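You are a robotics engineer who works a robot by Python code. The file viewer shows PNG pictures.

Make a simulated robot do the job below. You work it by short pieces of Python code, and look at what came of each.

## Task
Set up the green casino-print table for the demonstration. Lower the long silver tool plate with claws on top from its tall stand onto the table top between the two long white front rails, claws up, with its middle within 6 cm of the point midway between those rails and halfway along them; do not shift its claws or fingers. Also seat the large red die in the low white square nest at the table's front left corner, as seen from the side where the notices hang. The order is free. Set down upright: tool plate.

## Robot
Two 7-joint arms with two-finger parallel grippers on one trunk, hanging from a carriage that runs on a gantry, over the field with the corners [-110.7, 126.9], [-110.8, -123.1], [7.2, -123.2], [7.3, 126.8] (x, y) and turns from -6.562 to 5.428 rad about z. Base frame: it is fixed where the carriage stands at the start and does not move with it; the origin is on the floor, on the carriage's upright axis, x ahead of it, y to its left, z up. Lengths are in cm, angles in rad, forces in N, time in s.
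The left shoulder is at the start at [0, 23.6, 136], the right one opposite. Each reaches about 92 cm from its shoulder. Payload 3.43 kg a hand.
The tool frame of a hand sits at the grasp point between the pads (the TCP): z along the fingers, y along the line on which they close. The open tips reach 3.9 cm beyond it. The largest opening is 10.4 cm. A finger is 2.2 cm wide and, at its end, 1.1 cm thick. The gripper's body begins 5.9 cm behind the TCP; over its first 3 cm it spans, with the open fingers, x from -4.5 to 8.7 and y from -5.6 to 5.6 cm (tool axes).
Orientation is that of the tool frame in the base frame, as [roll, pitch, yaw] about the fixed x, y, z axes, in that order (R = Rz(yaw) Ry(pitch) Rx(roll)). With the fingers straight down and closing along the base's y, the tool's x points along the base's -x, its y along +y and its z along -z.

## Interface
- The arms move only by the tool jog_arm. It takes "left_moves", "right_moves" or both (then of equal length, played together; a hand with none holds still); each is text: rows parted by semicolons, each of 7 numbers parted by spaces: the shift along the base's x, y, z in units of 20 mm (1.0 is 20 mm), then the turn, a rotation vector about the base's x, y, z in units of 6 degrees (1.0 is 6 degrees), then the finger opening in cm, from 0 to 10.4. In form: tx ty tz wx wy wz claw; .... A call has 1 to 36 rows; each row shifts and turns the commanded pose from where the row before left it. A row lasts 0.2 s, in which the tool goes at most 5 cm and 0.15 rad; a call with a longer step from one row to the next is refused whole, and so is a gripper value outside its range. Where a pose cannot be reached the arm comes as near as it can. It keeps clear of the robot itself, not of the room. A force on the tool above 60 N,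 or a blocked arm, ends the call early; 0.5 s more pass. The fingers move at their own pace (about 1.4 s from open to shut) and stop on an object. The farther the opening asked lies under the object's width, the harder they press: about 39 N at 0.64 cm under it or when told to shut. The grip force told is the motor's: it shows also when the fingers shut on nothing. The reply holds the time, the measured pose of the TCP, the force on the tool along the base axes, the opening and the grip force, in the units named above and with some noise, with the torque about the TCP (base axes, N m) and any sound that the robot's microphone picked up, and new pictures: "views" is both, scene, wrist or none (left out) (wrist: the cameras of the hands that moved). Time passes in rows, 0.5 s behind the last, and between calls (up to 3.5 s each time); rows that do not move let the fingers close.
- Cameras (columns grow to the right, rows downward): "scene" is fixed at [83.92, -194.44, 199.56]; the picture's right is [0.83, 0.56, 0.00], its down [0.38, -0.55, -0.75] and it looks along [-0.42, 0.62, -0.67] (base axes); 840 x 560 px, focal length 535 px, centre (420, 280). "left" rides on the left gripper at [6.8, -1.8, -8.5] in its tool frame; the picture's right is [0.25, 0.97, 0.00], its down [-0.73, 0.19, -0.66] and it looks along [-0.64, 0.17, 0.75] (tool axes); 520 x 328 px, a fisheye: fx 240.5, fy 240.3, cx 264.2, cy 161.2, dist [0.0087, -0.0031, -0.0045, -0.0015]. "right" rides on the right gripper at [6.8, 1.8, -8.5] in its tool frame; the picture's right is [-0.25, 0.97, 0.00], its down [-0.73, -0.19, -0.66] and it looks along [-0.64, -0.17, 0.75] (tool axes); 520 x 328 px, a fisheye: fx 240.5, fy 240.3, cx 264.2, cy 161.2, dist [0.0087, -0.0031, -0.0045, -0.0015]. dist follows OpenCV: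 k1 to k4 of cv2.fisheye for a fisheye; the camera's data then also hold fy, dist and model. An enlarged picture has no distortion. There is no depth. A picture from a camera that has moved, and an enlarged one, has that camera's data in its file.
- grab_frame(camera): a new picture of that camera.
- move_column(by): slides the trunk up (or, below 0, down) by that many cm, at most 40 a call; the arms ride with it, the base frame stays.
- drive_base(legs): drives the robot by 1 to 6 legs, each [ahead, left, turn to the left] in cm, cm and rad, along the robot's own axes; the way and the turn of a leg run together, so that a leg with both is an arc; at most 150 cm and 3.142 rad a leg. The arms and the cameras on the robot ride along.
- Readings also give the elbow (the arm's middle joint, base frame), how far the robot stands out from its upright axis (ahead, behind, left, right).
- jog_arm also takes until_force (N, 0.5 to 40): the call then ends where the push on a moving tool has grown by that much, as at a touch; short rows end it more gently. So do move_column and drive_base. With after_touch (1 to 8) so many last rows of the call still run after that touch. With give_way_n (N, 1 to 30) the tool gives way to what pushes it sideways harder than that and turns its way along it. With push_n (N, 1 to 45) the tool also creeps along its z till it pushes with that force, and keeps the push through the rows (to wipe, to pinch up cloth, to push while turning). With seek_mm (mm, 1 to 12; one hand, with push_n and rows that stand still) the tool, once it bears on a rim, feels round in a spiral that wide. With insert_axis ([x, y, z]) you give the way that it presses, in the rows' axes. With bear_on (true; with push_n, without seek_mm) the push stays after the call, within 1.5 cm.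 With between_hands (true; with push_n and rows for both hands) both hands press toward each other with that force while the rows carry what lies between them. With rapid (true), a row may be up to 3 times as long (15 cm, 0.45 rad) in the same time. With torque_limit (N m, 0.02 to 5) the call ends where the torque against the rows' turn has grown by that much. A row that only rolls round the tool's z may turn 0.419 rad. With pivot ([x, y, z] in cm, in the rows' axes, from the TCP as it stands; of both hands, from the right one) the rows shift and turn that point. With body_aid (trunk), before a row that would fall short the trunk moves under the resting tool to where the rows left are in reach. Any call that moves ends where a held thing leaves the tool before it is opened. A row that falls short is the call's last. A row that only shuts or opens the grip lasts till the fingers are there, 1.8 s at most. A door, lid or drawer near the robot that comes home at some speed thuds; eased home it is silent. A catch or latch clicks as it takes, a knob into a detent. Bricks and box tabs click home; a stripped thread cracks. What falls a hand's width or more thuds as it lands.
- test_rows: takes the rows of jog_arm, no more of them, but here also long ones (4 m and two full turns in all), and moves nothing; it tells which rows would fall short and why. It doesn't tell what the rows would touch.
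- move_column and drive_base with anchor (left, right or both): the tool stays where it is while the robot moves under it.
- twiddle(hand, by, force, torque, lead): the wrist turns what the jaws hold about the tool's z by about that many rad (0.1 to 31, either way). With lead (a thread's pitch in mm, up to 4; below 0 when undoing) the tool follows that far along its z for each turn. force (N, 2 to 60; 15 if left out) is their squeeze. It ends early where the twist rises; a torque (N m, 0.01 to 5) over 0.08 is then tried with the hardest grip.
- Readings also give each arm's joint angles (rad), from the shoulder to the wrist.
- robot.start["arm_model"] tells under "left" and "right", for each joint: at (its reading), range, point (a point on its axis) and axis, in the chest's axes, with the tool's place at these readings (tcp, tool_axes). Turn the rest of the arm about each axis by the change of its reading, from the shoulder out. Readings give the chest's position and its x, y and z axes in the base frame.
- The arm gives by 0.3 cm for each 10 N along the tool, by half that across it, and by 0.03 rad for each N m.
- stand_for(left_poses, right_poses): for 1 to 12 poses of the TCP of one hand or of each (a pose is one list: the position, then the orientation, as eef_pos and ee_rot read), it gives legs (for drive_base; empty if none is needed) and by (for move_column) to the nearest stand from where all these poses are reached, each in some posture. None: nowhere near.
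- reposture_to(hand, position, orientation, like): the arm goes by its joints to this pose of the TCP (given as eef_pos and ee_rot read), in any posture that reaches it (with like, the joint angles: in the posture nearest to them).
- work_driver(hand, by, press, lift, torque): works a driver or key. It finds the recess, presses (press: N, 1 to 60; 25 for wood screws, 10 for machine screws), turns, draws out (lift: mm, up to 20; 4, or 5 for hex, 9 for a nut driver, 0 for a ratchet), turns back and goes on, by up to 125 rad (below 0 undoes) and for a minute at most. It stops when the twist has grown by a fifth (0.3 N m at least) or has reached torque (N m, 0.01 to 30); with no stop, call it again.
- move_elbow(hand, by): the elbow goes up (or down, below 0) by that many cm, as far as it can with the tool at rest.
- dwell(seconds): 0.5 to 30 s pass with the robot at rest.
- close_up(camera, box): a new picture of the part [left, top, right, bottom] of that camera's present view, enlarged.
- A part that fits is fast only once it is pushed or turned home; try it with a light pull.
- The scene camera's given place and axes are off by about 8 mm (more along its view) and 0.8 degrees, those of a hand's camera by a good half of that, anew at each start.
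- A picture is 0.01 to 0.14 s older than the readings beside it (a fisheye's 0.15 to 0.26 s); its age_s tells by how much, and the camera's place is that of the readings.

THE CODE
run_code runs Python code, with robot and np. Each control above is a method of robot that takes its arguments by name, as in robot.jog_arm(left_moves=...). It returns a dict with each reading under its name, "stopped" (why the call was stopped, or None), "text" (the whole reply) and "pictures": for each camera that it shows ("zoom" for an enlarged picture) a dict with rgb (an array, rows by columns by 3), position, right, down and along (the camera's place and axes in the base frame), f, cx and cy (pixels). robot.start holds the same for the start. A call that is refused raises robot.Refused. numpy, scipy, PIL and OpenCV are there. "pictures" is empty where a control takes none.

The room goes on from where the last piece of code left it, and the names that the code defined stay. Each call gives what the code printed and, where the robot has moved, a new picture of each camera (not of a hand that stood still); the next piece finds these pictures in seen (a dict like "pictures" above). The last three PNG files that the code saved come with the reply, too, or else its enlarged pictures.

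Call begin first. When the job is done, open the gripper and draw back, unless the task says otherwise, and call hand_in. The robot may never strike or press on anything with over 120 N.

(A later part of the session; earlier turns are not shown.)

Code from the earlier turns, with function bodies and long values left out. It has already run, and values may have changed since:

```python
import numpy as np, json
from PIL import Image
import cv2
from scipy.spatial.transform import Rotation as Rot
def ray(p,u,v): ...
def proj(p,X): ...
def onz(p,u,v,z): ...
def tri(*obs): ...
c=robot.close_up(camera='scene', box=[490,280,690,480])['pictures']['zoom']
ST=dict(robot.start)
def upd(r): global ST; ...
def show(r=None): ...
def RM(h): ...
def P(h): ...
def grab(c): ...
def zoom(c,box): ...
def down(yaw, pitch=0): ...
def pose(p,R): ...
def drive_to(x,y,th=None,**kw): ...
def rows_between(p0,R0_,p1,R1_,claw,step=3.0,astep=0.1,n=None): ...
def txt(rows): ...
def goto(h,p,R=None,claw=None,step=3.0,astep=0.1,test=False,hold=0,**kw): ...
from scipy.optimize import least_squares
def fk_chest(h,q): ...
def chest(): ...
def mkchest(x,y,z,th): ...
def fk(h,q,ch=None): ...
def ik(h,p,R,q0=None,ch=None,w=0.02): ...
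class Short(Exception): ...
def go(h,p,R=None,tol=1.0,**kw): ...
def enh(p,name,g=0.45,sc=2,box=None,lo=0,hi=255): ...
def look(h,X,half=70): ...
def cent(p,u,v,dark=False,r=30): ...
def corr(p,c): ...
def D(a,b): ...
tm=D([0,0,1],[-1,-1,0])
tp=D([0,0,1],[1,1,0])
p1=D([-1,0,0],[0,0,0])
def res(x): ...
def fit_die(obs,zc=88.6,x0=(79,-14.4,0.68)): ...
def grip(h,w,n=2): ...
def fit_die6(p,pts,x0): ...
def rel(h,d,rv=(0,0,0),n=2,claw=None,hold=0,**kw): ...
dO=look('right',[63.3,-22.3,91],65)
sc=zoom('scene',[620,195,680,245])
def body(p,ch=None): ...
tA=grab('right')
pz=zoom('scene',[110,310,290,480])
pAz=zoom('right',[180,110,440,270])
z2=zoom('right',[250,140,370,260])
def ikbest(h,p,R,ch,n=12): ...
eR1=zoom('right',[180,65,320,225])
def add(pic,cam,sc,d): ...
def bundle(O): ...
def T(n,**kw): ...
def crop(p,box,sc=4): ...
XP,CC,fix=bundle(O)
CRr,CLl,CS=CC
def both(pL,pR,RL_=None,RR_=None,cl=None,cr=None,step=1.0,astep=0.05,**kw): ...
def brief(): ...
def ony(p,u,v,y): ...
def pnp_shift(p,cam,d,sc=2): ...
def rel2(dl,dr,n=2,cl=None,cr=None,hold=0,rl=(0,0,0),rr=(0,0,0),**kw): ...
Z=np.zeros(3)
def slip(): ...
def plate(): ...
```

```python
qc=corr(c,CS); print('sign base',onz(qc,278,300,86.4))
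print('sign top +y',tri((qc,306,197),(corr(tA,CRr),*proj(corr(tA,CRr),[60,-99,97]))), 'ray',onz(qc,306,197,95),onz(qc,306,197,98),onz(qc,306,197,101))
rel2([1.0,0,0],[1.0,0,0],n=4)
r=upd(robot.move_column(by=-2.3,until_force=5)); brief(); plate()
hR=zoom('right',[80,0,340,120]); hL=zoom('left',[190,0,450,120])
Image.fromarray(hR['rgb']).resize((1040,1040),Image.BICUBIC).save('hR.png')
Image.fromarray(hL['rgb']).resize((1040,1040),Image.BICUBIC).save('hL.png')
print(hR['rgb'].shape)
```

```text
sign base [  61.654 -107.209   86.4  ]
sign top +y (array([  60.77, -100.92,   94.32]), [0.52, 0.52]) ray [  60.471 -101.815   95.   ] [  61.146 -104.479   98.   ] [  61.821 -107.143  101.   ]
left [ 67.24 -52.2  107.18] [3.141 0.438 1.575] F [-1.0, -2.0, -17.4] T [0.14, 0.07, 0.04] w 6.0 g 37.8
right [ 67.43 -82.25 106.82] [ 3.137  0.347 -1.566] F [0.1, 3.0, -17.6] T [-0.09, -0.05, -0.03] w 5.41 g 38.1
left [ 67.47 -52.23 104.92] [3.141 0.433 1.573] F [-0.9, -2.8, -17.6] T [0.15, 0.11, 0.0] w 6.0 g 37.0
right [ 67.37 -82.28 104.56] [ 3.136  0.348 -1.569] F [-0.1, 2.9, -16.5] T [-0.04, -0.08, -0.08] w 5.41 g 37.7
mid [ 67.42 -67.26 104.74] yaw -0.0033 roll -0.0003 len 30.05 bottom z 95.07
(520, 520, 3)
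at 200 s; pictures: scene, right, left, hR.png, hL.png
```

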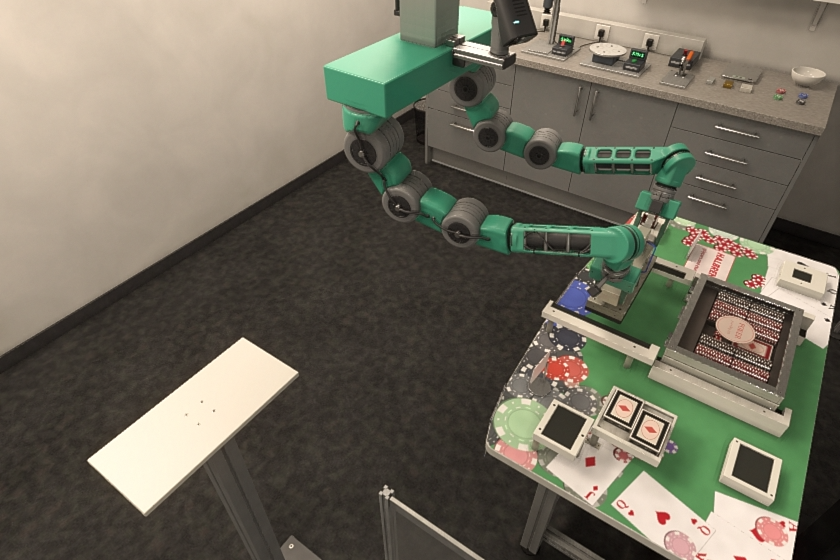

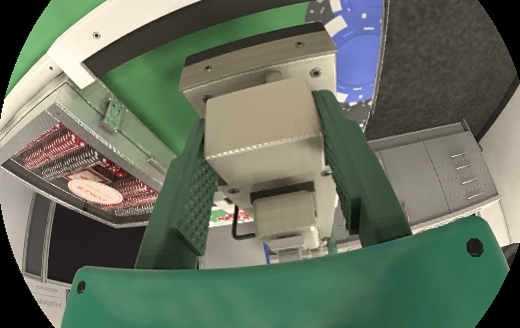

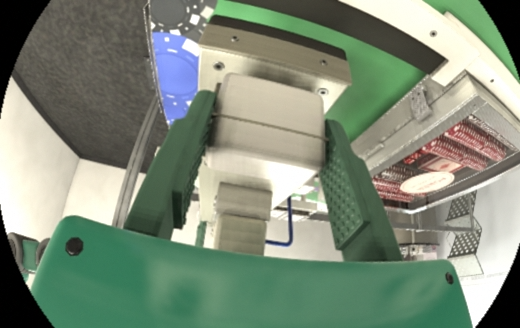

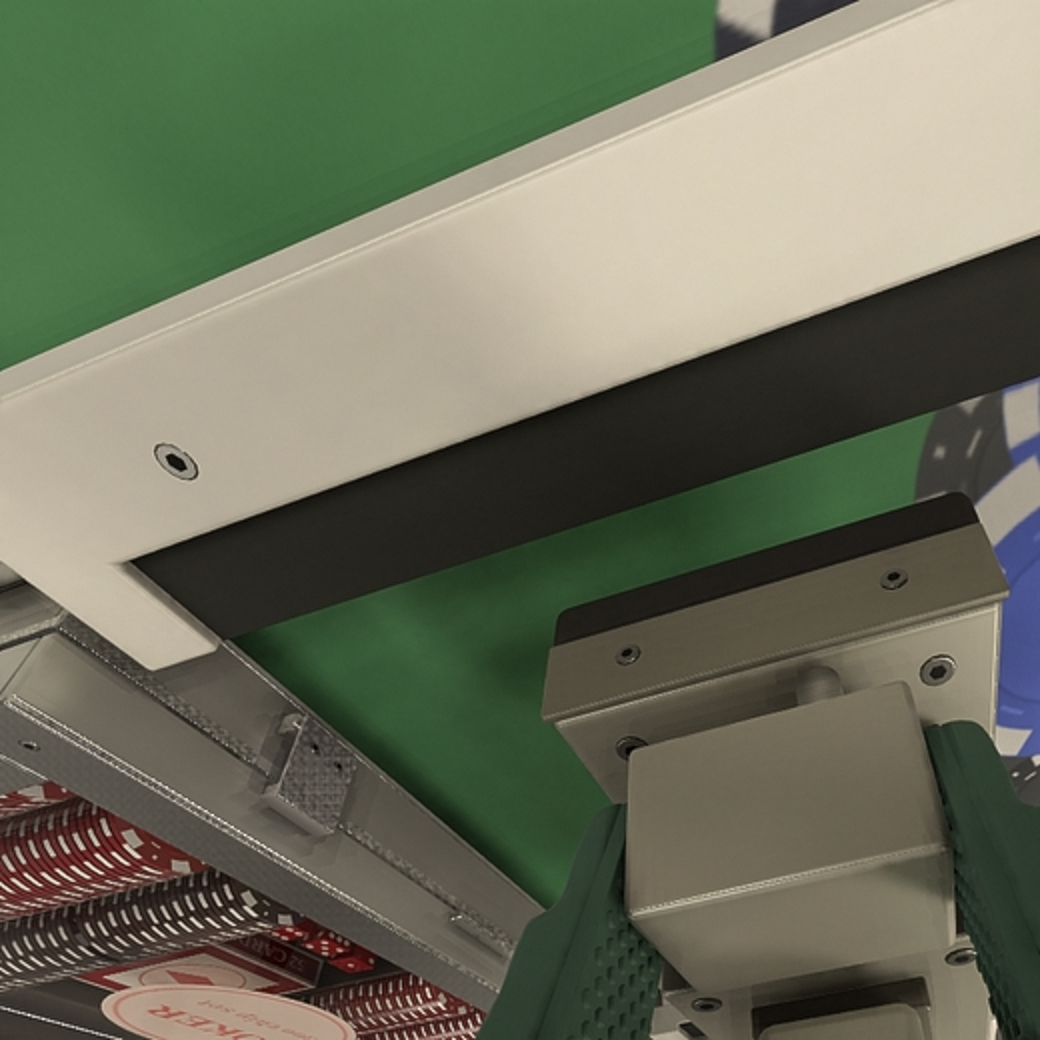

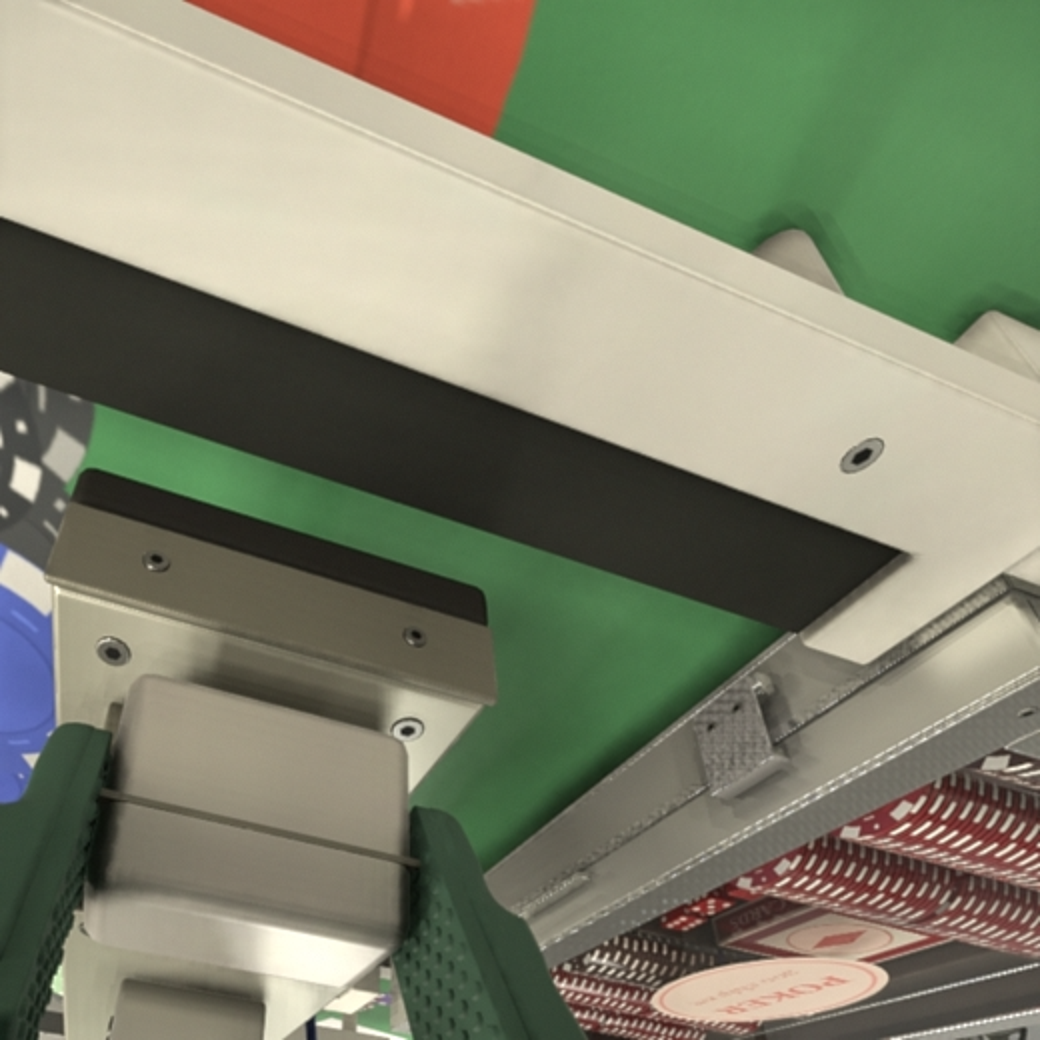

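```python
qhR=corr(hR,CRr); qhL=corr(hL,CLl)
print('R screw',onz(qhR,88,231,94.2),XP['rr2'],'L screw',onz(qhL,431,228,94.2),XP['rl2'])
for zp in (93.6,93.8):
    print(zp,'R edge',[onz(qhR,u/2,v/2,zp).round(2) for u,v in [(232,638),(640,505),(1039,377)]])
    print(zp,'L edge',[onz(qhL,u/2,v/2,zp).round(2) for u,v in [(2,370),(400,503),(793,632)]])
zb=95.07
print('R E screws',onz(qhR,313.5,327,zb+2.55),onz(qhR,446.5,289.5,zb+2.55),'rubber',onz(qhR,350,286,zb+0.1),'cap',onz(qhR,271,359,zb+3.8),onz(qhR,504,297,zb+3.8))
print('L E screws',onz(qhL,78,280.5,zb+2.75),onz(qhL,207,318,zb+2.75),'rubber',onz(qhL,150,266,zb+0.1),'cap',onz(qhL,23,289,zb+3.9),onz(qhL,248,351,zb+3.9))
```

```text
R screw [ 78.321 -87.309  94.2  ] [ 77.895 -87.28   94.22 ] L screw [ 78.329 -47.816  94.2  ] [ 78.138 -47.608  93.925]
93.6 R edge [array([ 81.6 , -83.52,  93.6 ]), array([ 69.74, -83.57,  93.6 ]), array([ 60.43, -83.56,  93.6 ])]
93.6 L edge [array([ 60.29, -51.81,  93.6 ]), array([ 69.84, -51.87,  93.6 ]), array([ 81.69, -51.88,  93.6 ])]
93.8 R edge [array([ 81.41, -83.62,  93.8 ]), array([ 69.69, -83.66,  93.8 ]), array([ 60.49, -83.66,  93.8 ])]
93.8 L edge [array([ 60.35, -51.7 ,  93.8 ]), array([ 69.79, -51.75,  93.8 ]), array([ 81.49, -51.76,  93.8 ])]
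R E screws [ 70.398 -82.66   97.62 ] [ 64.414 -82.655  97.62 ] rubber [ 68.655 -82.516  95.17 ] cap [ 72.405 -82.598  98.87 ] [ 62.376 -82.537  98.87 ]
L E screws [ 64.457 -52.064  97.82 ] [ 70.294 -52.064  97.82 ] rubber [ 67.495 -52.292  95.17 ] cap [ 62.464 -52.226  98.97 ] [ 72.344 -52.198  98.97 ]
at 200 s; pictures: none, as the robot has not moved
```

```python
rel2([0,-0.22,0],[0,-0.22,0],n=2,hold=1); plate()
r=upd(robot.move_column(by=-3.0,until_force=5)); brief(); plate()
hR=zoom('right',[80,0,340,120]); hL=zoom('left',[190,0,450,120])
Image.fromarray(np.hstack([hR['rgb'],hL['rgb']])).resize((1560,780),Image.BICUBIC).save('h2.png')
qhR=corr(hR,CRr); qhL=corr(hL,CLl)
```

```text
left [ 67.42 -52.49 104.93] [-3.141  0.432  1.575] F [-0.1, -3.3, -16.9] T [0.27, 0.1, 0.07] w 6.0 g 37.8
right [ 67.36 -82.43 104.49] [ 3.138  0.35  -1.566] F [-0.1, 3.2, -15.9] T [-0.05, -0.09, 0.0] w 5.41 g 38.0
mid [ 67.39 -67.46 104.71] yaw -0.002 roll 0.0023 len 29.94 bottom z 95.04
left [ 67.42 -52.54 101.9 ] [-3.141  0.433  1.574] F [-0.2, -4.1, -17.0] T [0.25, 0.12, 0.08] w 6.0 g 37.6
right [ 67.48 -82.5  101.55] [ 3.138  0.35  -1.566] F [0.7, 3.5, -16.5] T [-0.07, -0.08, -0.04] w 5.41 g 38.0
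mid [ 67.45 -67.52 101.72] yaw 0.002 roll -0.0007 len 29.96 bottom z 92.06
at 203 s; pictures: scene, right, left, h2.png
```

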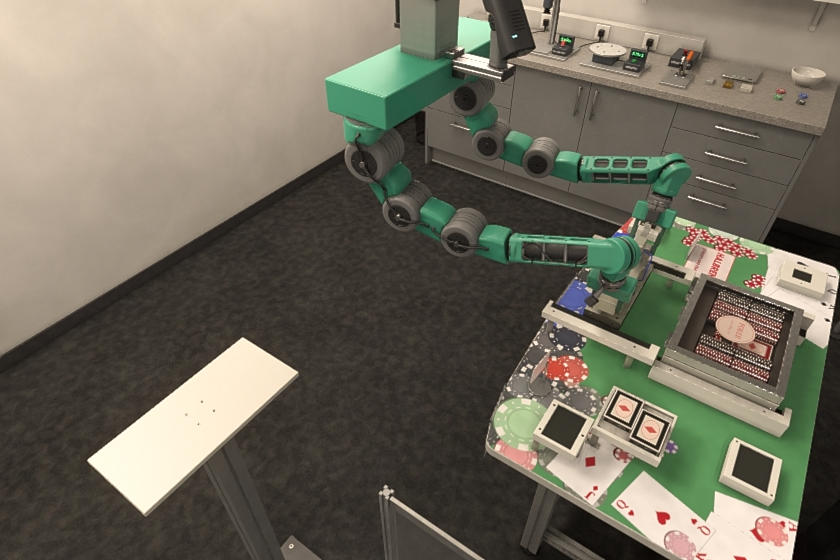

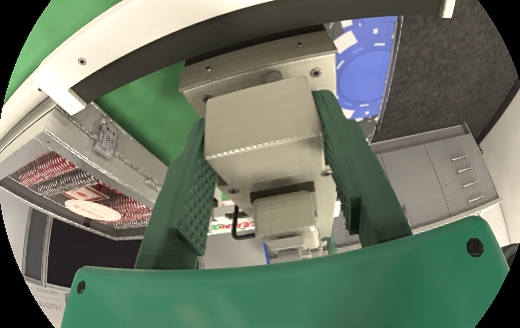

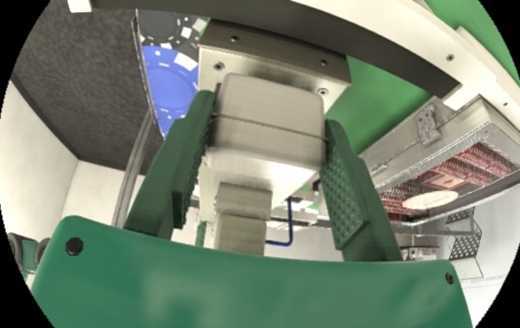

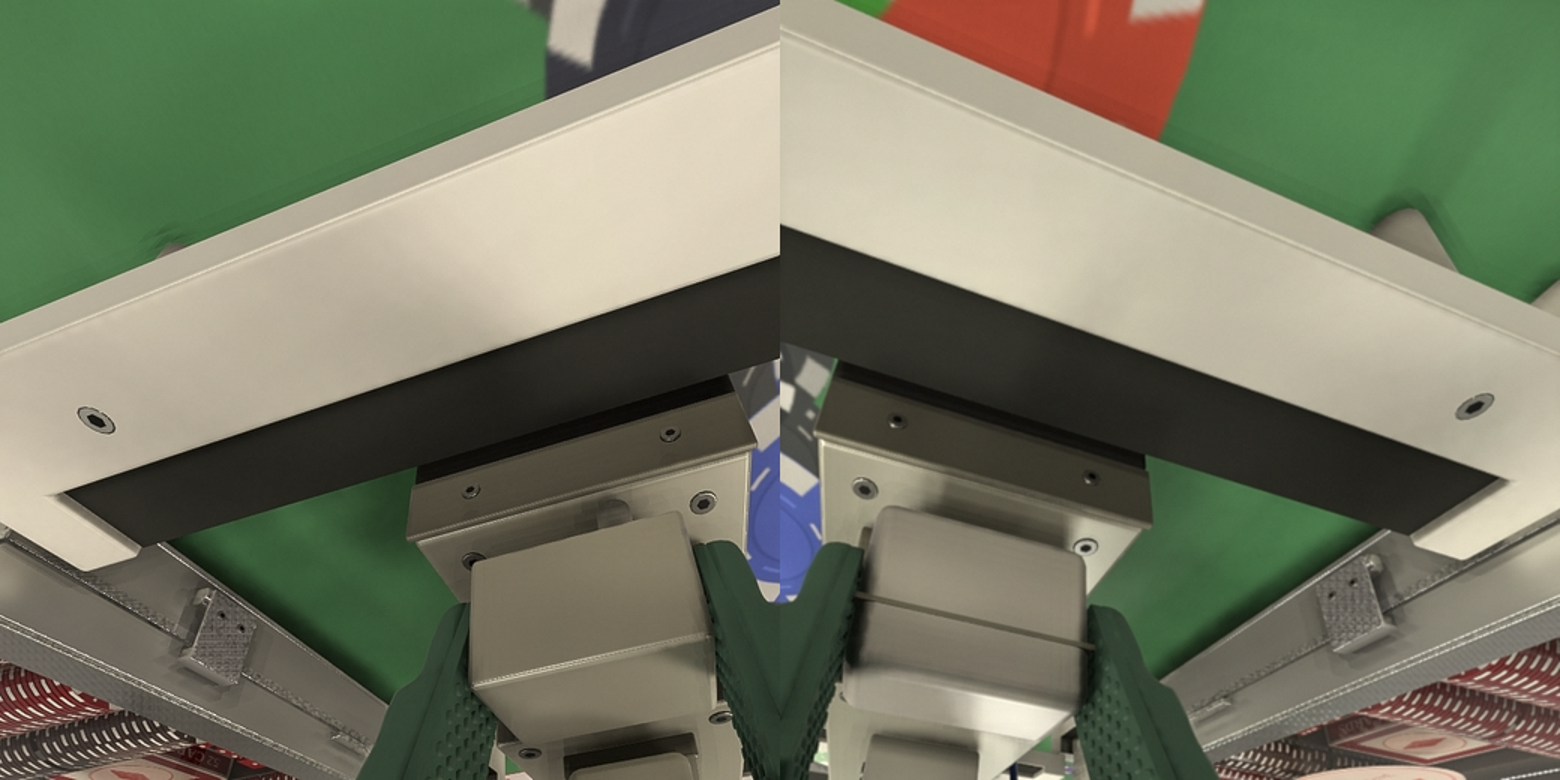

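```python
print('R edge',[onz(qhR,u/1.5,v/1.5,93.7).round(2) for u,v in [(140,549),(779,358)]],'L edge',[onz(qhL,(u-780)/1.5,v/1.5,93.7).round(2) for u,v in [(782,344),(1408,534)]])
r=upd(robot.move_column(by=-3.4,until_force=5)); brief(); plate()
if not r['stopped']:
    r=upd(robot.move_column(by=-1.6,until_force=4)); brief(); plate()
hR=zoom('right',[130,20,390,200]); hL=zoom('left',[140,20,400,200])
Image.fromarray(np.hstack([hR['rgb'],hL['rgb']])).resize((1560,780),Image.BICUBIC).save('h3.png')
```

```text
R edge [array([ 81.88, -83.64,  93.7 ]), array([ 61.4, -83.7,  93.7])] L edge [array([ 61.22, -51.88,  93.7 ]), array([ 81.74, -51.84,  93.7 ])]
left [ 67.31 -52.37  98.48] [-3.141  0.433  1.576] F [1.3, -2.8, -17.6] T [0.17, 0.11, 0.03] w 6.0 g 37.8
right [ 67.4  -82.4   97.92] [ 3.138  0.35  -1.566] F [-0.2, 2.6, -16.5] T [0.01, -0.13, -0.04] w 5.41 g 38.2
mid [ 67.36 -67.39  98.2 ] yaw 0.003 roll 0.0063 len 30.04 bottom z 88.53
left [ 67.29 -52.45  96.9 ] [-3.141  0.435  1.574] F [0.1, -3.3, -17.1] T [0.16, 0.11, 0.03] w 6.0 g 37.5
right [ 67.53 -82.49  96.52] [ 3.138  0.346 -1.567] F [0.9, 3.2, -16.8] T [-0.02, -0.11, -0.07] w 5.41 g 38.5
mid [ 67.41 -67.47  96.71] yaw 0.008 roll 0.0003 len 30.04 bottom z 87.04
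at 208 s; pictures: scene, right, left, h3.png
```

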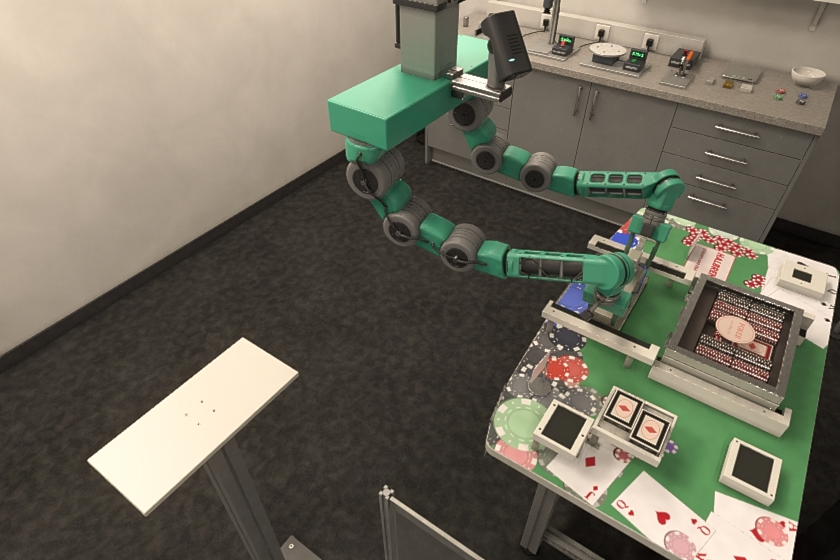

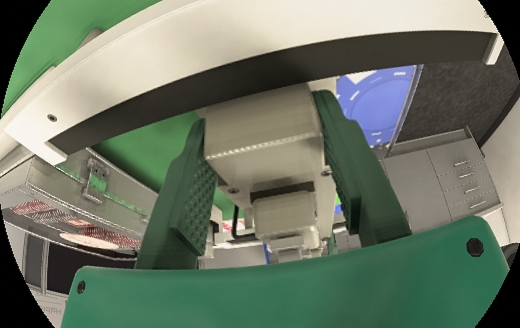

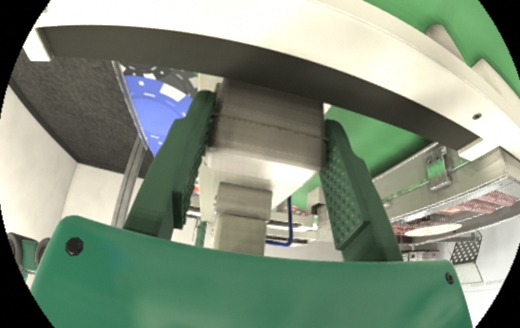

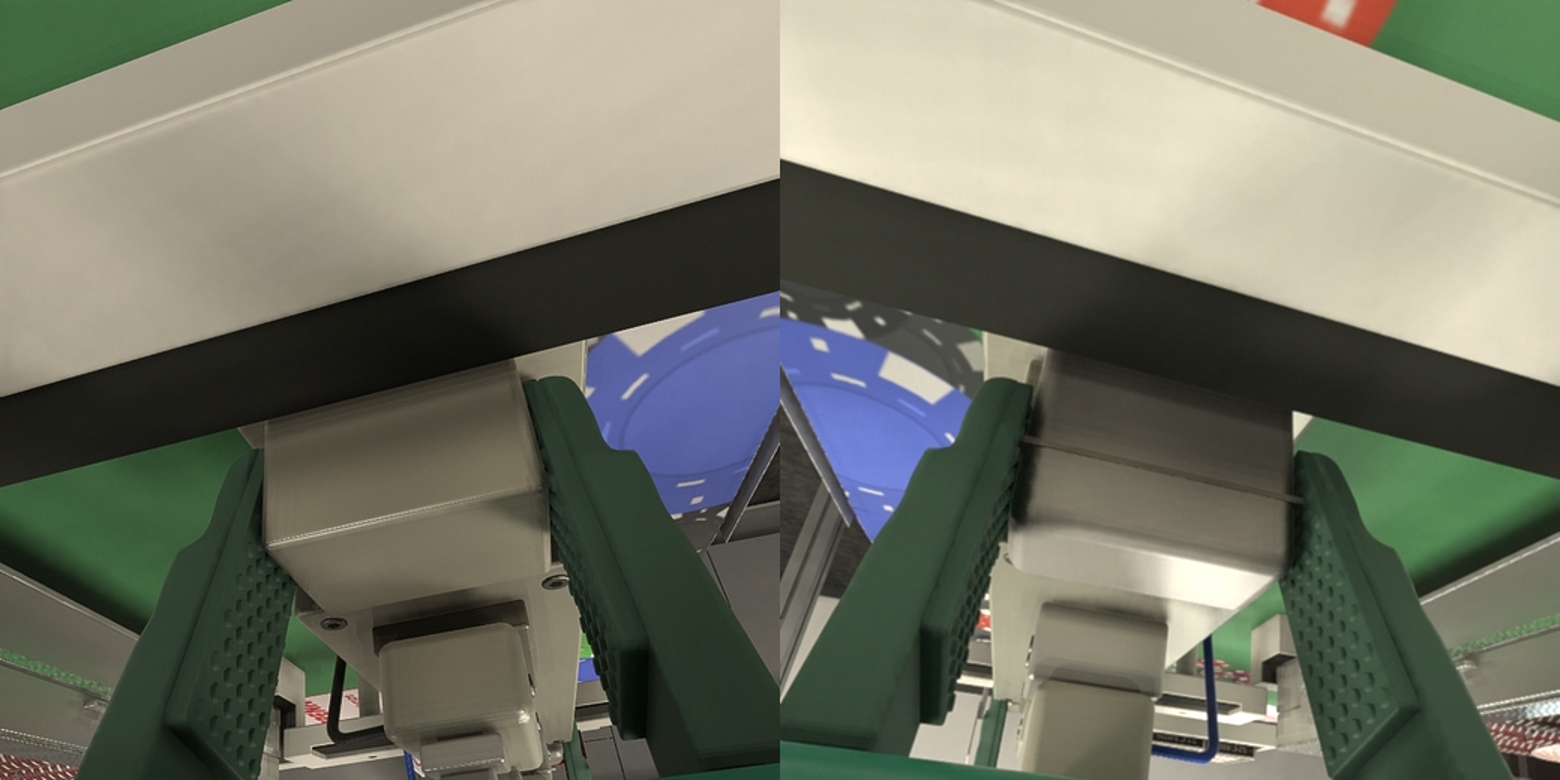

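```python
def Fm(t=1.0):
    upd(robot.dwell(seconds=t)); return np.array(ST['left_contact_force']),np.array(ST['right_contact_force'])
r=rel2([0,0,-1.2],[0,0,-1.2],n=12,until_force=7); plate()
fl,fr=Fm(); print(fl,fr)
```

```text
left [ 67.44 -52.53  96.57] [-3.141  0.433  1.574] F [1.9, -3.6, -15.6] T [-0.08, -0.21, 0.27] w 6.0 g 37.7
right [ 67.53 -82.49  96.04] [ 3.137  0.348 -1.567] F [-2.1, 0.9, -12.9] T [-0.37, -0.03, 0.12] w 5.41 g 38.2
STOPPED stopped in row 8 (left hand): the force on the tool changed by as much as was asked; the commanded pose now lies on the row's line, as far along as the tool got
mid [ 67.48 -67.51  96.3 ] yaw 0.003 roll 0.0053 len 29.96 bottom z 86.64
[  0.3  -4.3 -15.2] [ -0.4   3.1 -15.6]
at 211 s; pictures: scene, right, left
```

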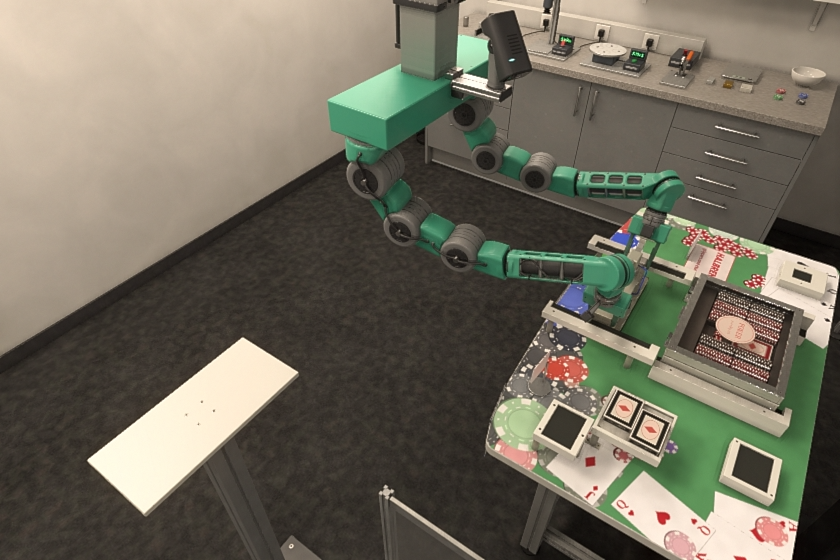

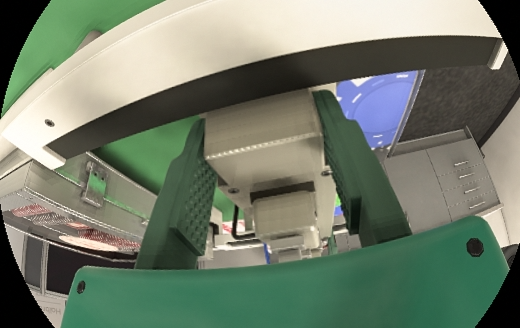

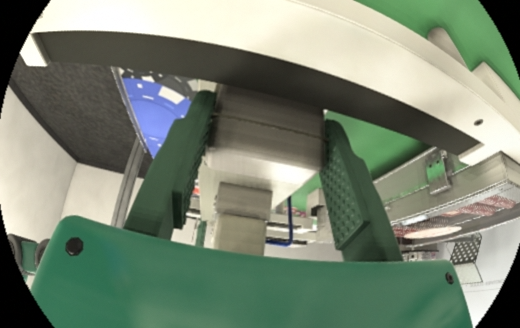

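```python
for i in range(6):
    dl=-0.2 if fl[2]<-3 else 0; dr=-0.2 if fr[2]<-3 else 0
    if dl==0 and dr==0: break
    a_=[np.r_[0,0,dl/4,0,0,0,0]]*2; b_=[np.r_[0,0,dr/4,0,0,0,0]]*2
    r=upd(robot.jog_arm(left_moves=txt(a_),right_moves=txt(b_)))
    fl,fr=Fm(0.7); print(i,P('left'),P('right'),fl,fr,ST['left_torque'],ST['right_torque'],r['stopped'])
    if max(abs(fl[1]),abs(fr[1]))>12: break
sv=zoom('scene',[560,230,700,370])
```

```text
0 [ 67.47 -52.42  96.44] [ 67.43 -82.45  96.11] [ -0.4  -2.5 -11.3] [ -2.3   2.5 -10.3] [0.18, 0.18, 0.06] [0.01, -0.04, 0.01] None
1 [ 67.47 -52.42  96.44] [ 67.43 -82.45  96.11] [-3.5 -3.8 -8.3] [-1.9  5.2 -8.3] [0.18, 0.17, 0.06] [-0.04, 0.0, -0.02] None
2 [ 67.47 -52.42  96.44] [ 67.44 -82.45  96.11] [-5.2 -4.5 -4.3] [-4.5  3.9 -5.3] [0.17, 0.23, 0.09] [-0.15, 0.03, -0.01] None
3 [ 67.47 -52.42  96.44] [ 67.44 -82.45  96.11] [-8.5 -4.5 -1. ] [-3.9  2.5 -1.3] [0.25, 0.28, 0.06] [-0.15, 0.1, 0.0] None
at 216 s; pictures: scene, 260_zoom.png
```

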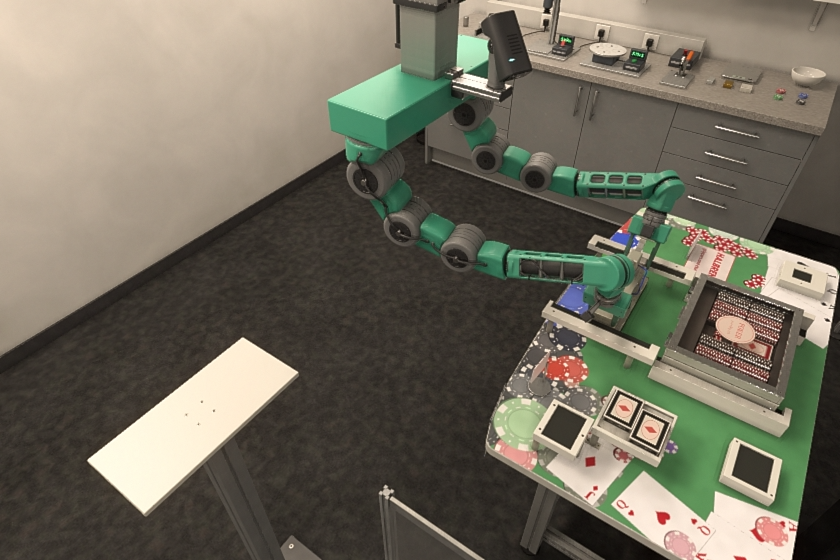

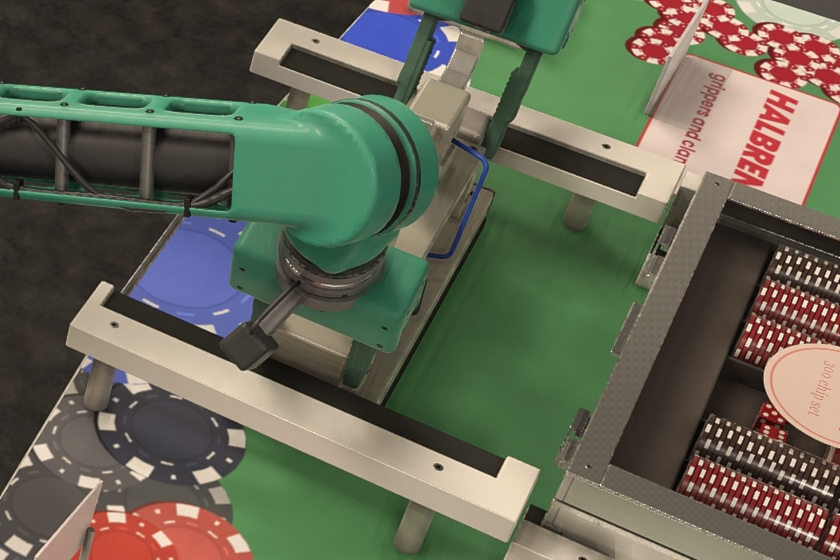

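```python
rel2([-0.25,-0.08,0],[-0.12,0.05,0],n=2,hold=1)
fl,fr=Fm(0.7); print(fl,fr)
rel2(Z,Z,cl=6.6,cr=6.0,n=3)
rel2(Z,Z,cl=8.2,cr=7.6,n=2)
fl,fr=Fm(0.7); print(fl,fr)
```

```text
left [ 67.47 -52.42  96.44] [3.141 0.436 1.576] F [-2.4, -3.3, -4.2] T [0.12, 0.34, 0.04] w 6.0 g 37.8
right [ 67.44 -82.45  96.11] [ 3.137  0.352 -1.564] F [-3.5, 1.5, -1.1] T [-0.07, 0.1, 0.02] w 5.41 g 37.8
[-2.3 -4.  -3.7] [-4.9  1.3 -2.4]
left [ 67.61 -52.48  97.1 ] [3.137 0.436 1.572] F [-3.0, 0.8, 0.2] T [0.02, 0.11, -0.06] w 6.62 g 1.0
right [ 67.6  -82.33  96.44] [-3.139  0.351 -1.569] F [-2.6, -0.2, 0.7] T [-0.02, 0.04, 0.02] w 5.98 g 1.7
left [ 67.58 -52.46  96.61] [3.137 0.436 1.572] F [-0.1, 0.3, -0.1] T [0.01, -0.01, 0.02] w 8.19 g 0.0
right [ 67.61 -82.48  96.35] [-3.139  0.351 -1.569] F [0.1, -0.5, -0.9] T [0.0, -0.02, 0.0] w 7.59 g 0.0
[-0.1  0.7  0.3] [0.5 0.7 0.7]
at 222 s; pictures: scene, right, left
```

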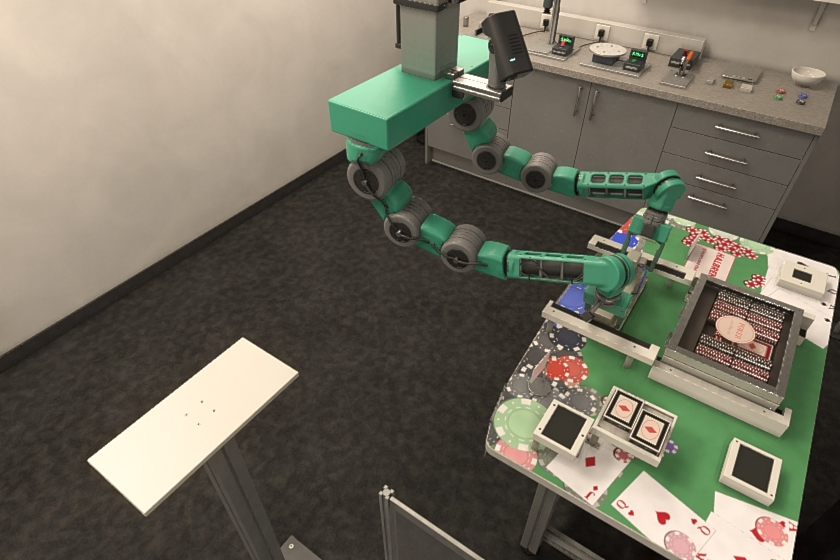

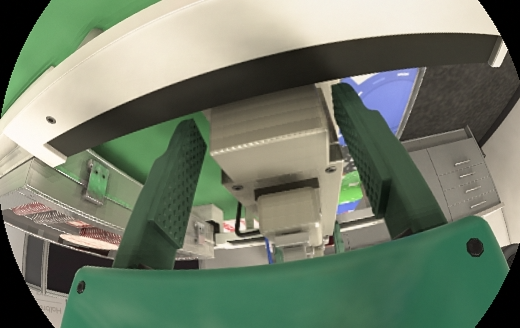

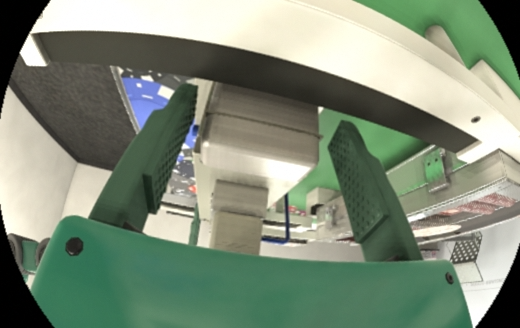

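```python
bl=-RM('left').apply([0,0,1]); br=-RM('right').apply([0,0,1])
r=rel2(3*bl+[0,0,0.3],3*br+[0,0,0.3],n=8,until_force=4)
if not r['stopped']:
    r=rel2(6*bl,6*br,n=6,until_force=4)
if not r['stopped']:
    r=upd(robot.move_column(by=14)); brief()
    r=rel2(Z,Z,cl=10.4,cr=10.4,n=2)
sv=zoom('scene',[540,220,720,380])
```

```text
left [ 67.47 -51.21  98.96] [3.137 0.436 1.572] F [-1.2, -0.7, 0.0] T [0.01, 0.0, -0.01] w 8.19 g 0.0
right [ 67.67 -83.68  98.59] [-3.139  0.351 -1.567] F [0.8, 0.7, 0.0] T [0.02, -0.02, 0.01] w 7.59 g 0.0
left [ 67.32 -48.71 104.43] [3.137 0.436 1.572] F [-0.2, -0.8, 0.9] T [0.01, 0.0, 0.02] w 8.19 g 0.0
right [ 67.81 -85.7  104.21] [-3.139  0.351 -1.569] F [1.3, 0.4, -0.9] T [-0.01, -0.01, 0.0] w 7.59 g 0.1
left [ 67.37 -48.8  118.43] [3.137 0.436 1.572] F [-0.6, 0.1, 0.4] T [-0.02, -0.01, -0.02] w 8.19 g 0.1
right [ 67.85 -85.6  118.01] [-3.141  0.351 -1.569] F [0.2, -0.2, -0.3] T [-0.02, -0.02, 0.02] w 7.59 g 0.1
left [ 67.39 -48.79 118.44] [3.137 0.436 1.572] F [0.7, -0.1, 0.4] T [-0.01, 0.02, 0.03] w 10.39 g 0.1
right [ 67.78 -85.57 118.16] [-3.141  0.351 -1.569] F [-0.2, 0.3, 0.0] T [0.03, 0.01, -0.01] w 10.36 g 0.0
at 230 s; pictures: scene, right, left, 272_zoom.png
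```

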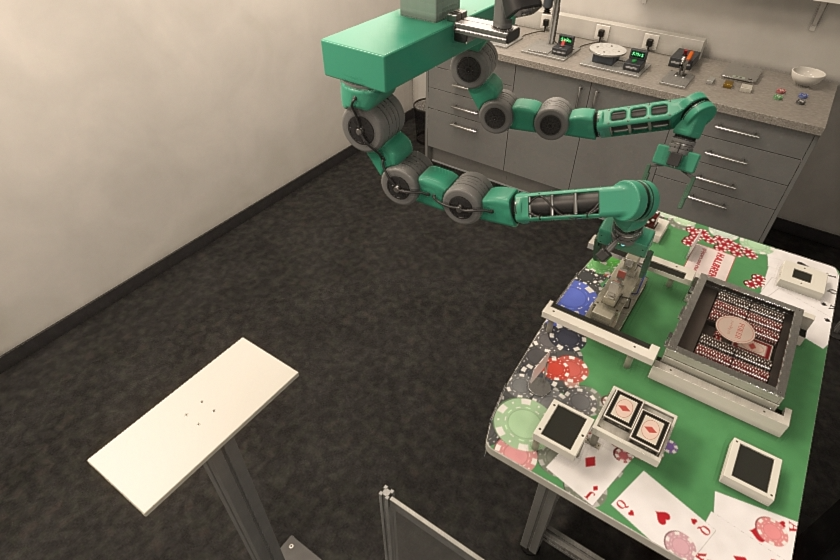

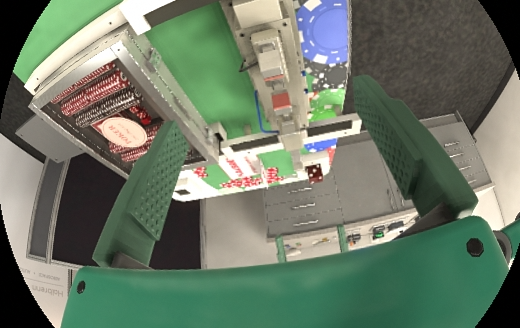

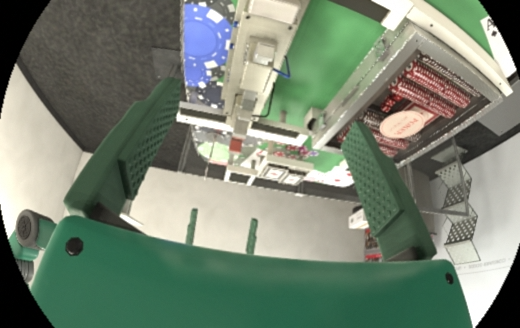

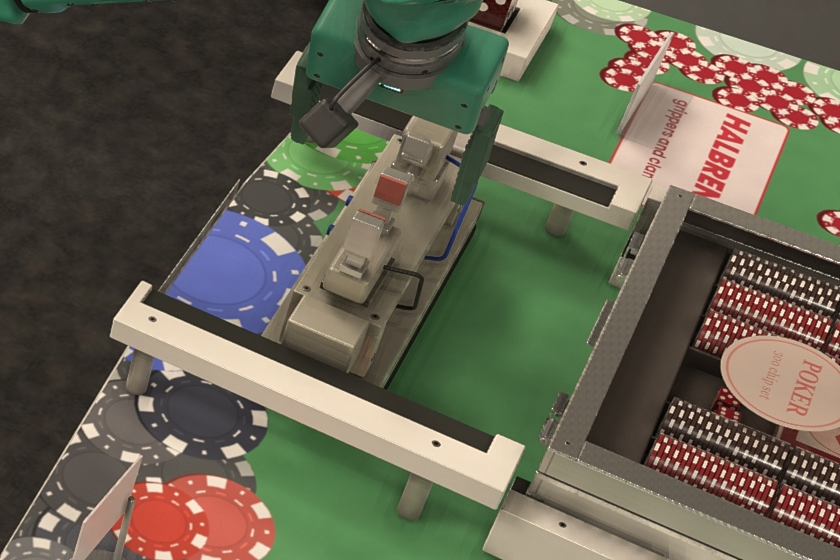

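```python
r=upd(robot.drive_base(legs=[[-28,0,0]])); 
go('right',[40,-80,114],down(0.6,0.1))
go('right',[42,-69,108],down(0.0,0.2))
robot.dwell(seconds=0.5)
fA=zoom('right',[130,80,400,270]); Image.fromarray(fA['rgb']).resize((1040,1040),Image.BICUBIC).save('fA.png')
fS=zoom('scene',[570,235,680,345]); Image.fromarray(fS['rgb']).save('fS.png')
fD=zoom('scene',[590,190,790,320]); Image.fromarray(fD['rgb']).save('fD.png')
show()
```

```text
right at [ 39.97 -79.98 114.01] err [-0.03  0.02  0.01] aerr [-0.002  0.004 -0.   ] F [0.0, 0.1, 0.1] w 10.36
right at [ 41.91 -69.43 108.14] err [-0.09 -0.43  0.14] aerr [-0.004 -0.004  0.028] F [0.6, -0.1, -0.2] w 10.36
left [ 39.37 -48.24 118.44] [3.137 0.438 1.578] F [0.9, 0.1, -0.3] T [-0.01, 0.0, -0.01] w 10.39 g 0.1 q [0.243, 0.597, 0.831, 0.478, 2.555, 2.583, 0.457] el [3.36, -47.73, 129.35]
right [ 41.91 -69.43 108.14] [-3.137  0.204 -3.113] F [0.6, -0.1, -0.2] T [0.03, 0.04, 0.0] w 10.36 g 0.0 q [-0.494, 0.953, 0.133, 0.632, 2.456, 1.861, 3.007] el [4.16, -87.31, 127.54]
base [-21.75, -77.88, -0.004] trunk [-43.7, 20.3] chest [-21.58, -77.55, 141.03] stopped None t 237.6
at 238 s; pictures: scene, right, left, fA.png, fS.png, fD.png
```

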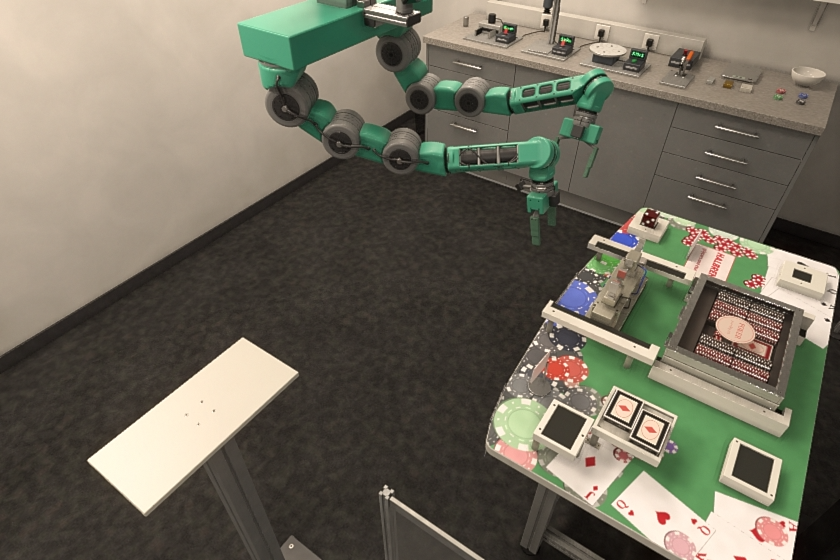

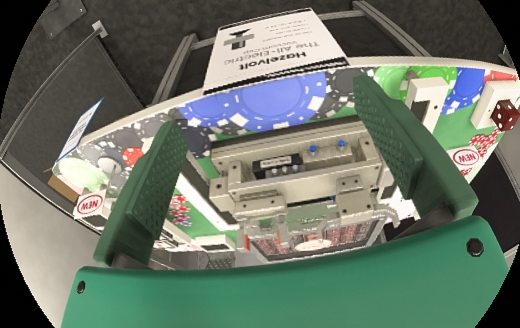

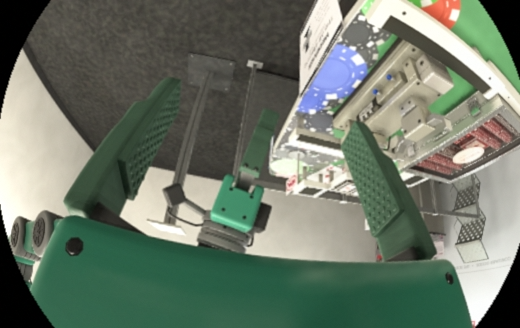

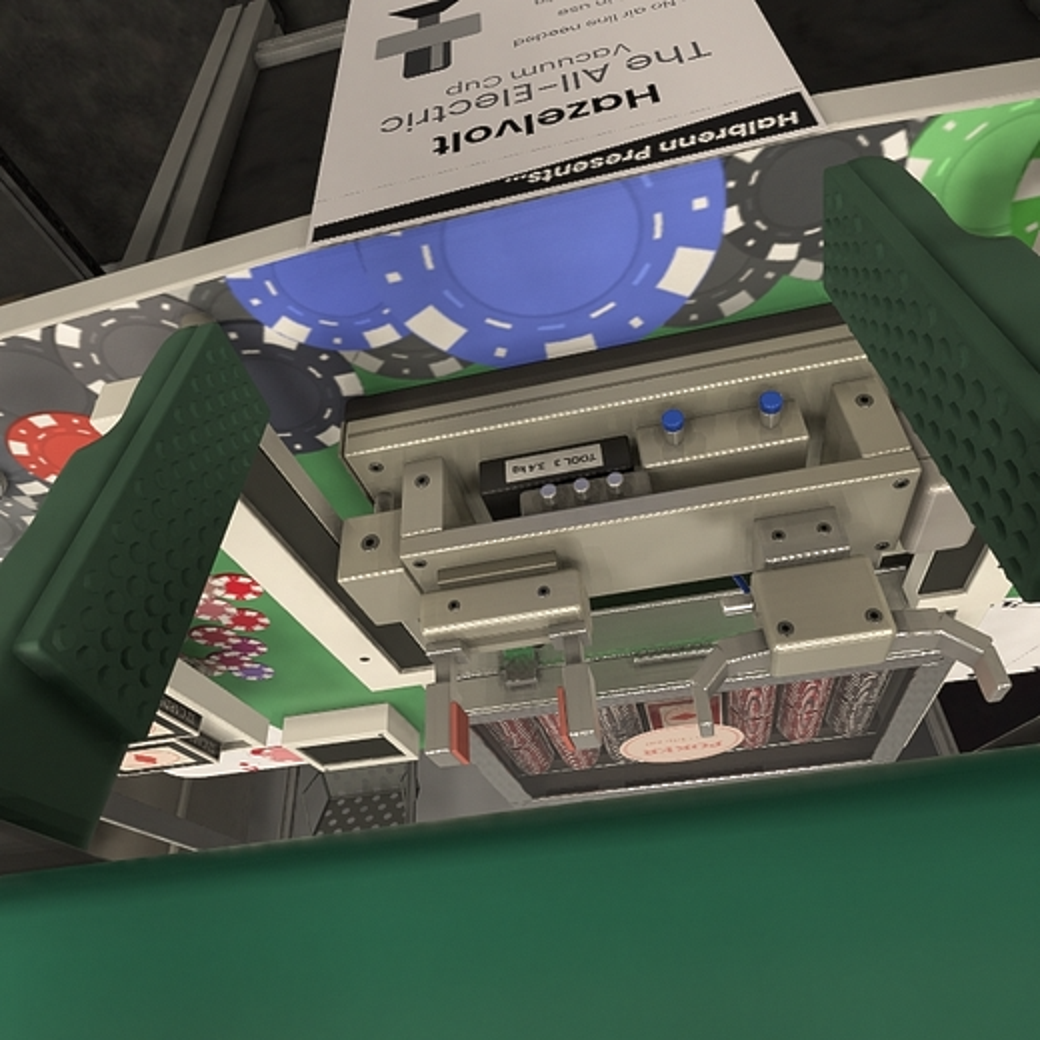

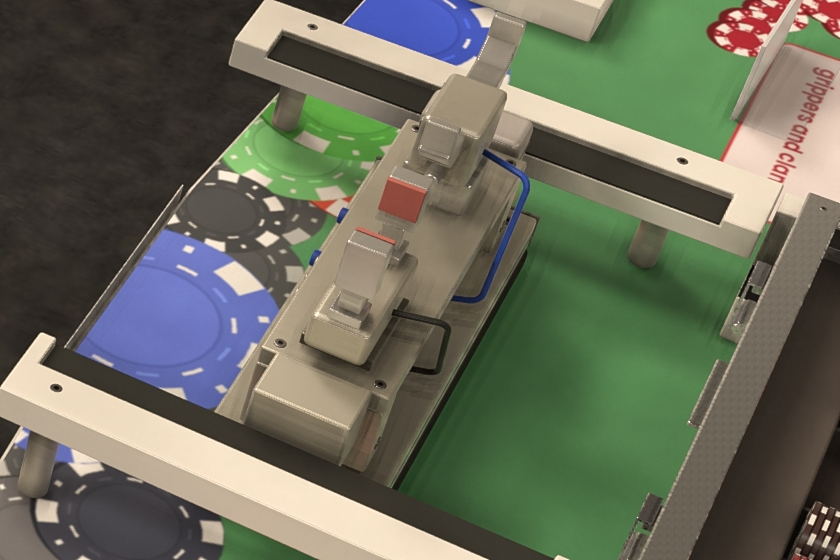

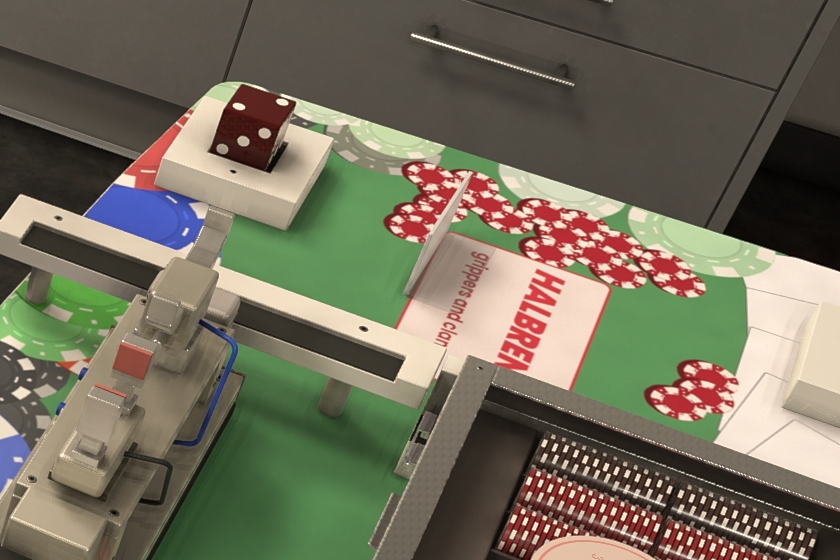

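```python
qf=corr(fA,CRr); qs=corr(fS,CS)
obsF=[(qf,k,np.array(uv)/2) for k,uv in {'T-+':(420,564),'T++':(901,484),'T+-':(882,547),'B-+':(376,468),'K-+':(369,542),'P-+':(422,481),'P++':(864,400),'G1':(454,605),'G2':(543,592),'C1':(785,628),'C2':(874,616)}.items()]
obsF+=[(qs,k,np.array(uv)) for k,uv in {'T-+':(280,343),'T--':(380,384),'T++':(415,127)}.items()]
C0=np.array([16.1,-170.07,112.6])
def tf(x,X): return x[:3]+Rot.from_euler('xyz',x[3:]).apply(np.array(X)-C0)
s=least_squares(lambda x:np.concatenate([proj(q,tf(x,XP[k]))-uv for q,k,uv in obsF]),[67.5,-67.5,86,0,0,1.57]); print('plate bottom centre',s.x,'res',np.abs(s.fun).max())
im=cv2.resize(fA['rgb'],(1040,1040),interpolation=cv2.INTER_CUBIC).copy()
# claw and finger tips as first seen on the stand
tips=[tri((fix(eR1,'R'),545/2,852/2),(fix(z2,'R'),164,476))[0], tri((fix(z2,'R'),343,455),(corr(pz,CS),283,77))[0], np.array([28.56,-169.24,130.84]), tri((fix(pAz,'R'),331,340),(corr(pz,CS),343,125))[0]]
for X in tips:
    u,v=proj(qf,tf(s.x,X))*2; cv2.circle(im,(int(u),int(v)),4,(255,255,0),1)
Image.fromarray(im[560:820,380:1040]).resize((1320,520),Image.BICUBIC).save('chk.png')
print('die',fit_die6(dO,[((181,297),tm),((335,378),tp),((235,196),p1)],[63.3,-22.3,91.5,0])[0][:4])
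qO=corr(dO,CRr); qsc=corr(sc,CS)
print('die top pips',tri((qO,181.5,297.5),(qsc,385,209)),tri((qO,335.5,378.5),(qsc,501,198)))
print('die top corners',tri((qO,127,265),(qsc,343,216)),tri((qO,342,209),(qsc,394,149)),tri((qO,384,401),(qsc,540,196)),tri((qO,196,441),(qsc,492,265)))
```

```text
plate bottom centre [ 67.094 -67.789  86.475   0.001   0.006   1.577] res 1.3368555282989973
die [ 63.209 -22.414  91.31   -0.006]
die top pips (array([ 61.88, -23.81,  93.41]), [0.02, 0.02]) (array([ 64.67, -21.06,  93.38]), [0.05, 0.05])
die top corners (array([ 60.92, -24.71,  93.28]), [0.04, 0.04]) (array([ 61.01, -20.03,  93.18]), [0.02, 0.02]) (array([ 65.61, -20.09,  93.29]), [0.06, 0.06]) (array([ 65.51, -24.79,  93.37]), [0.07, 0.07])
at 238 s; pictures: chk.png
```

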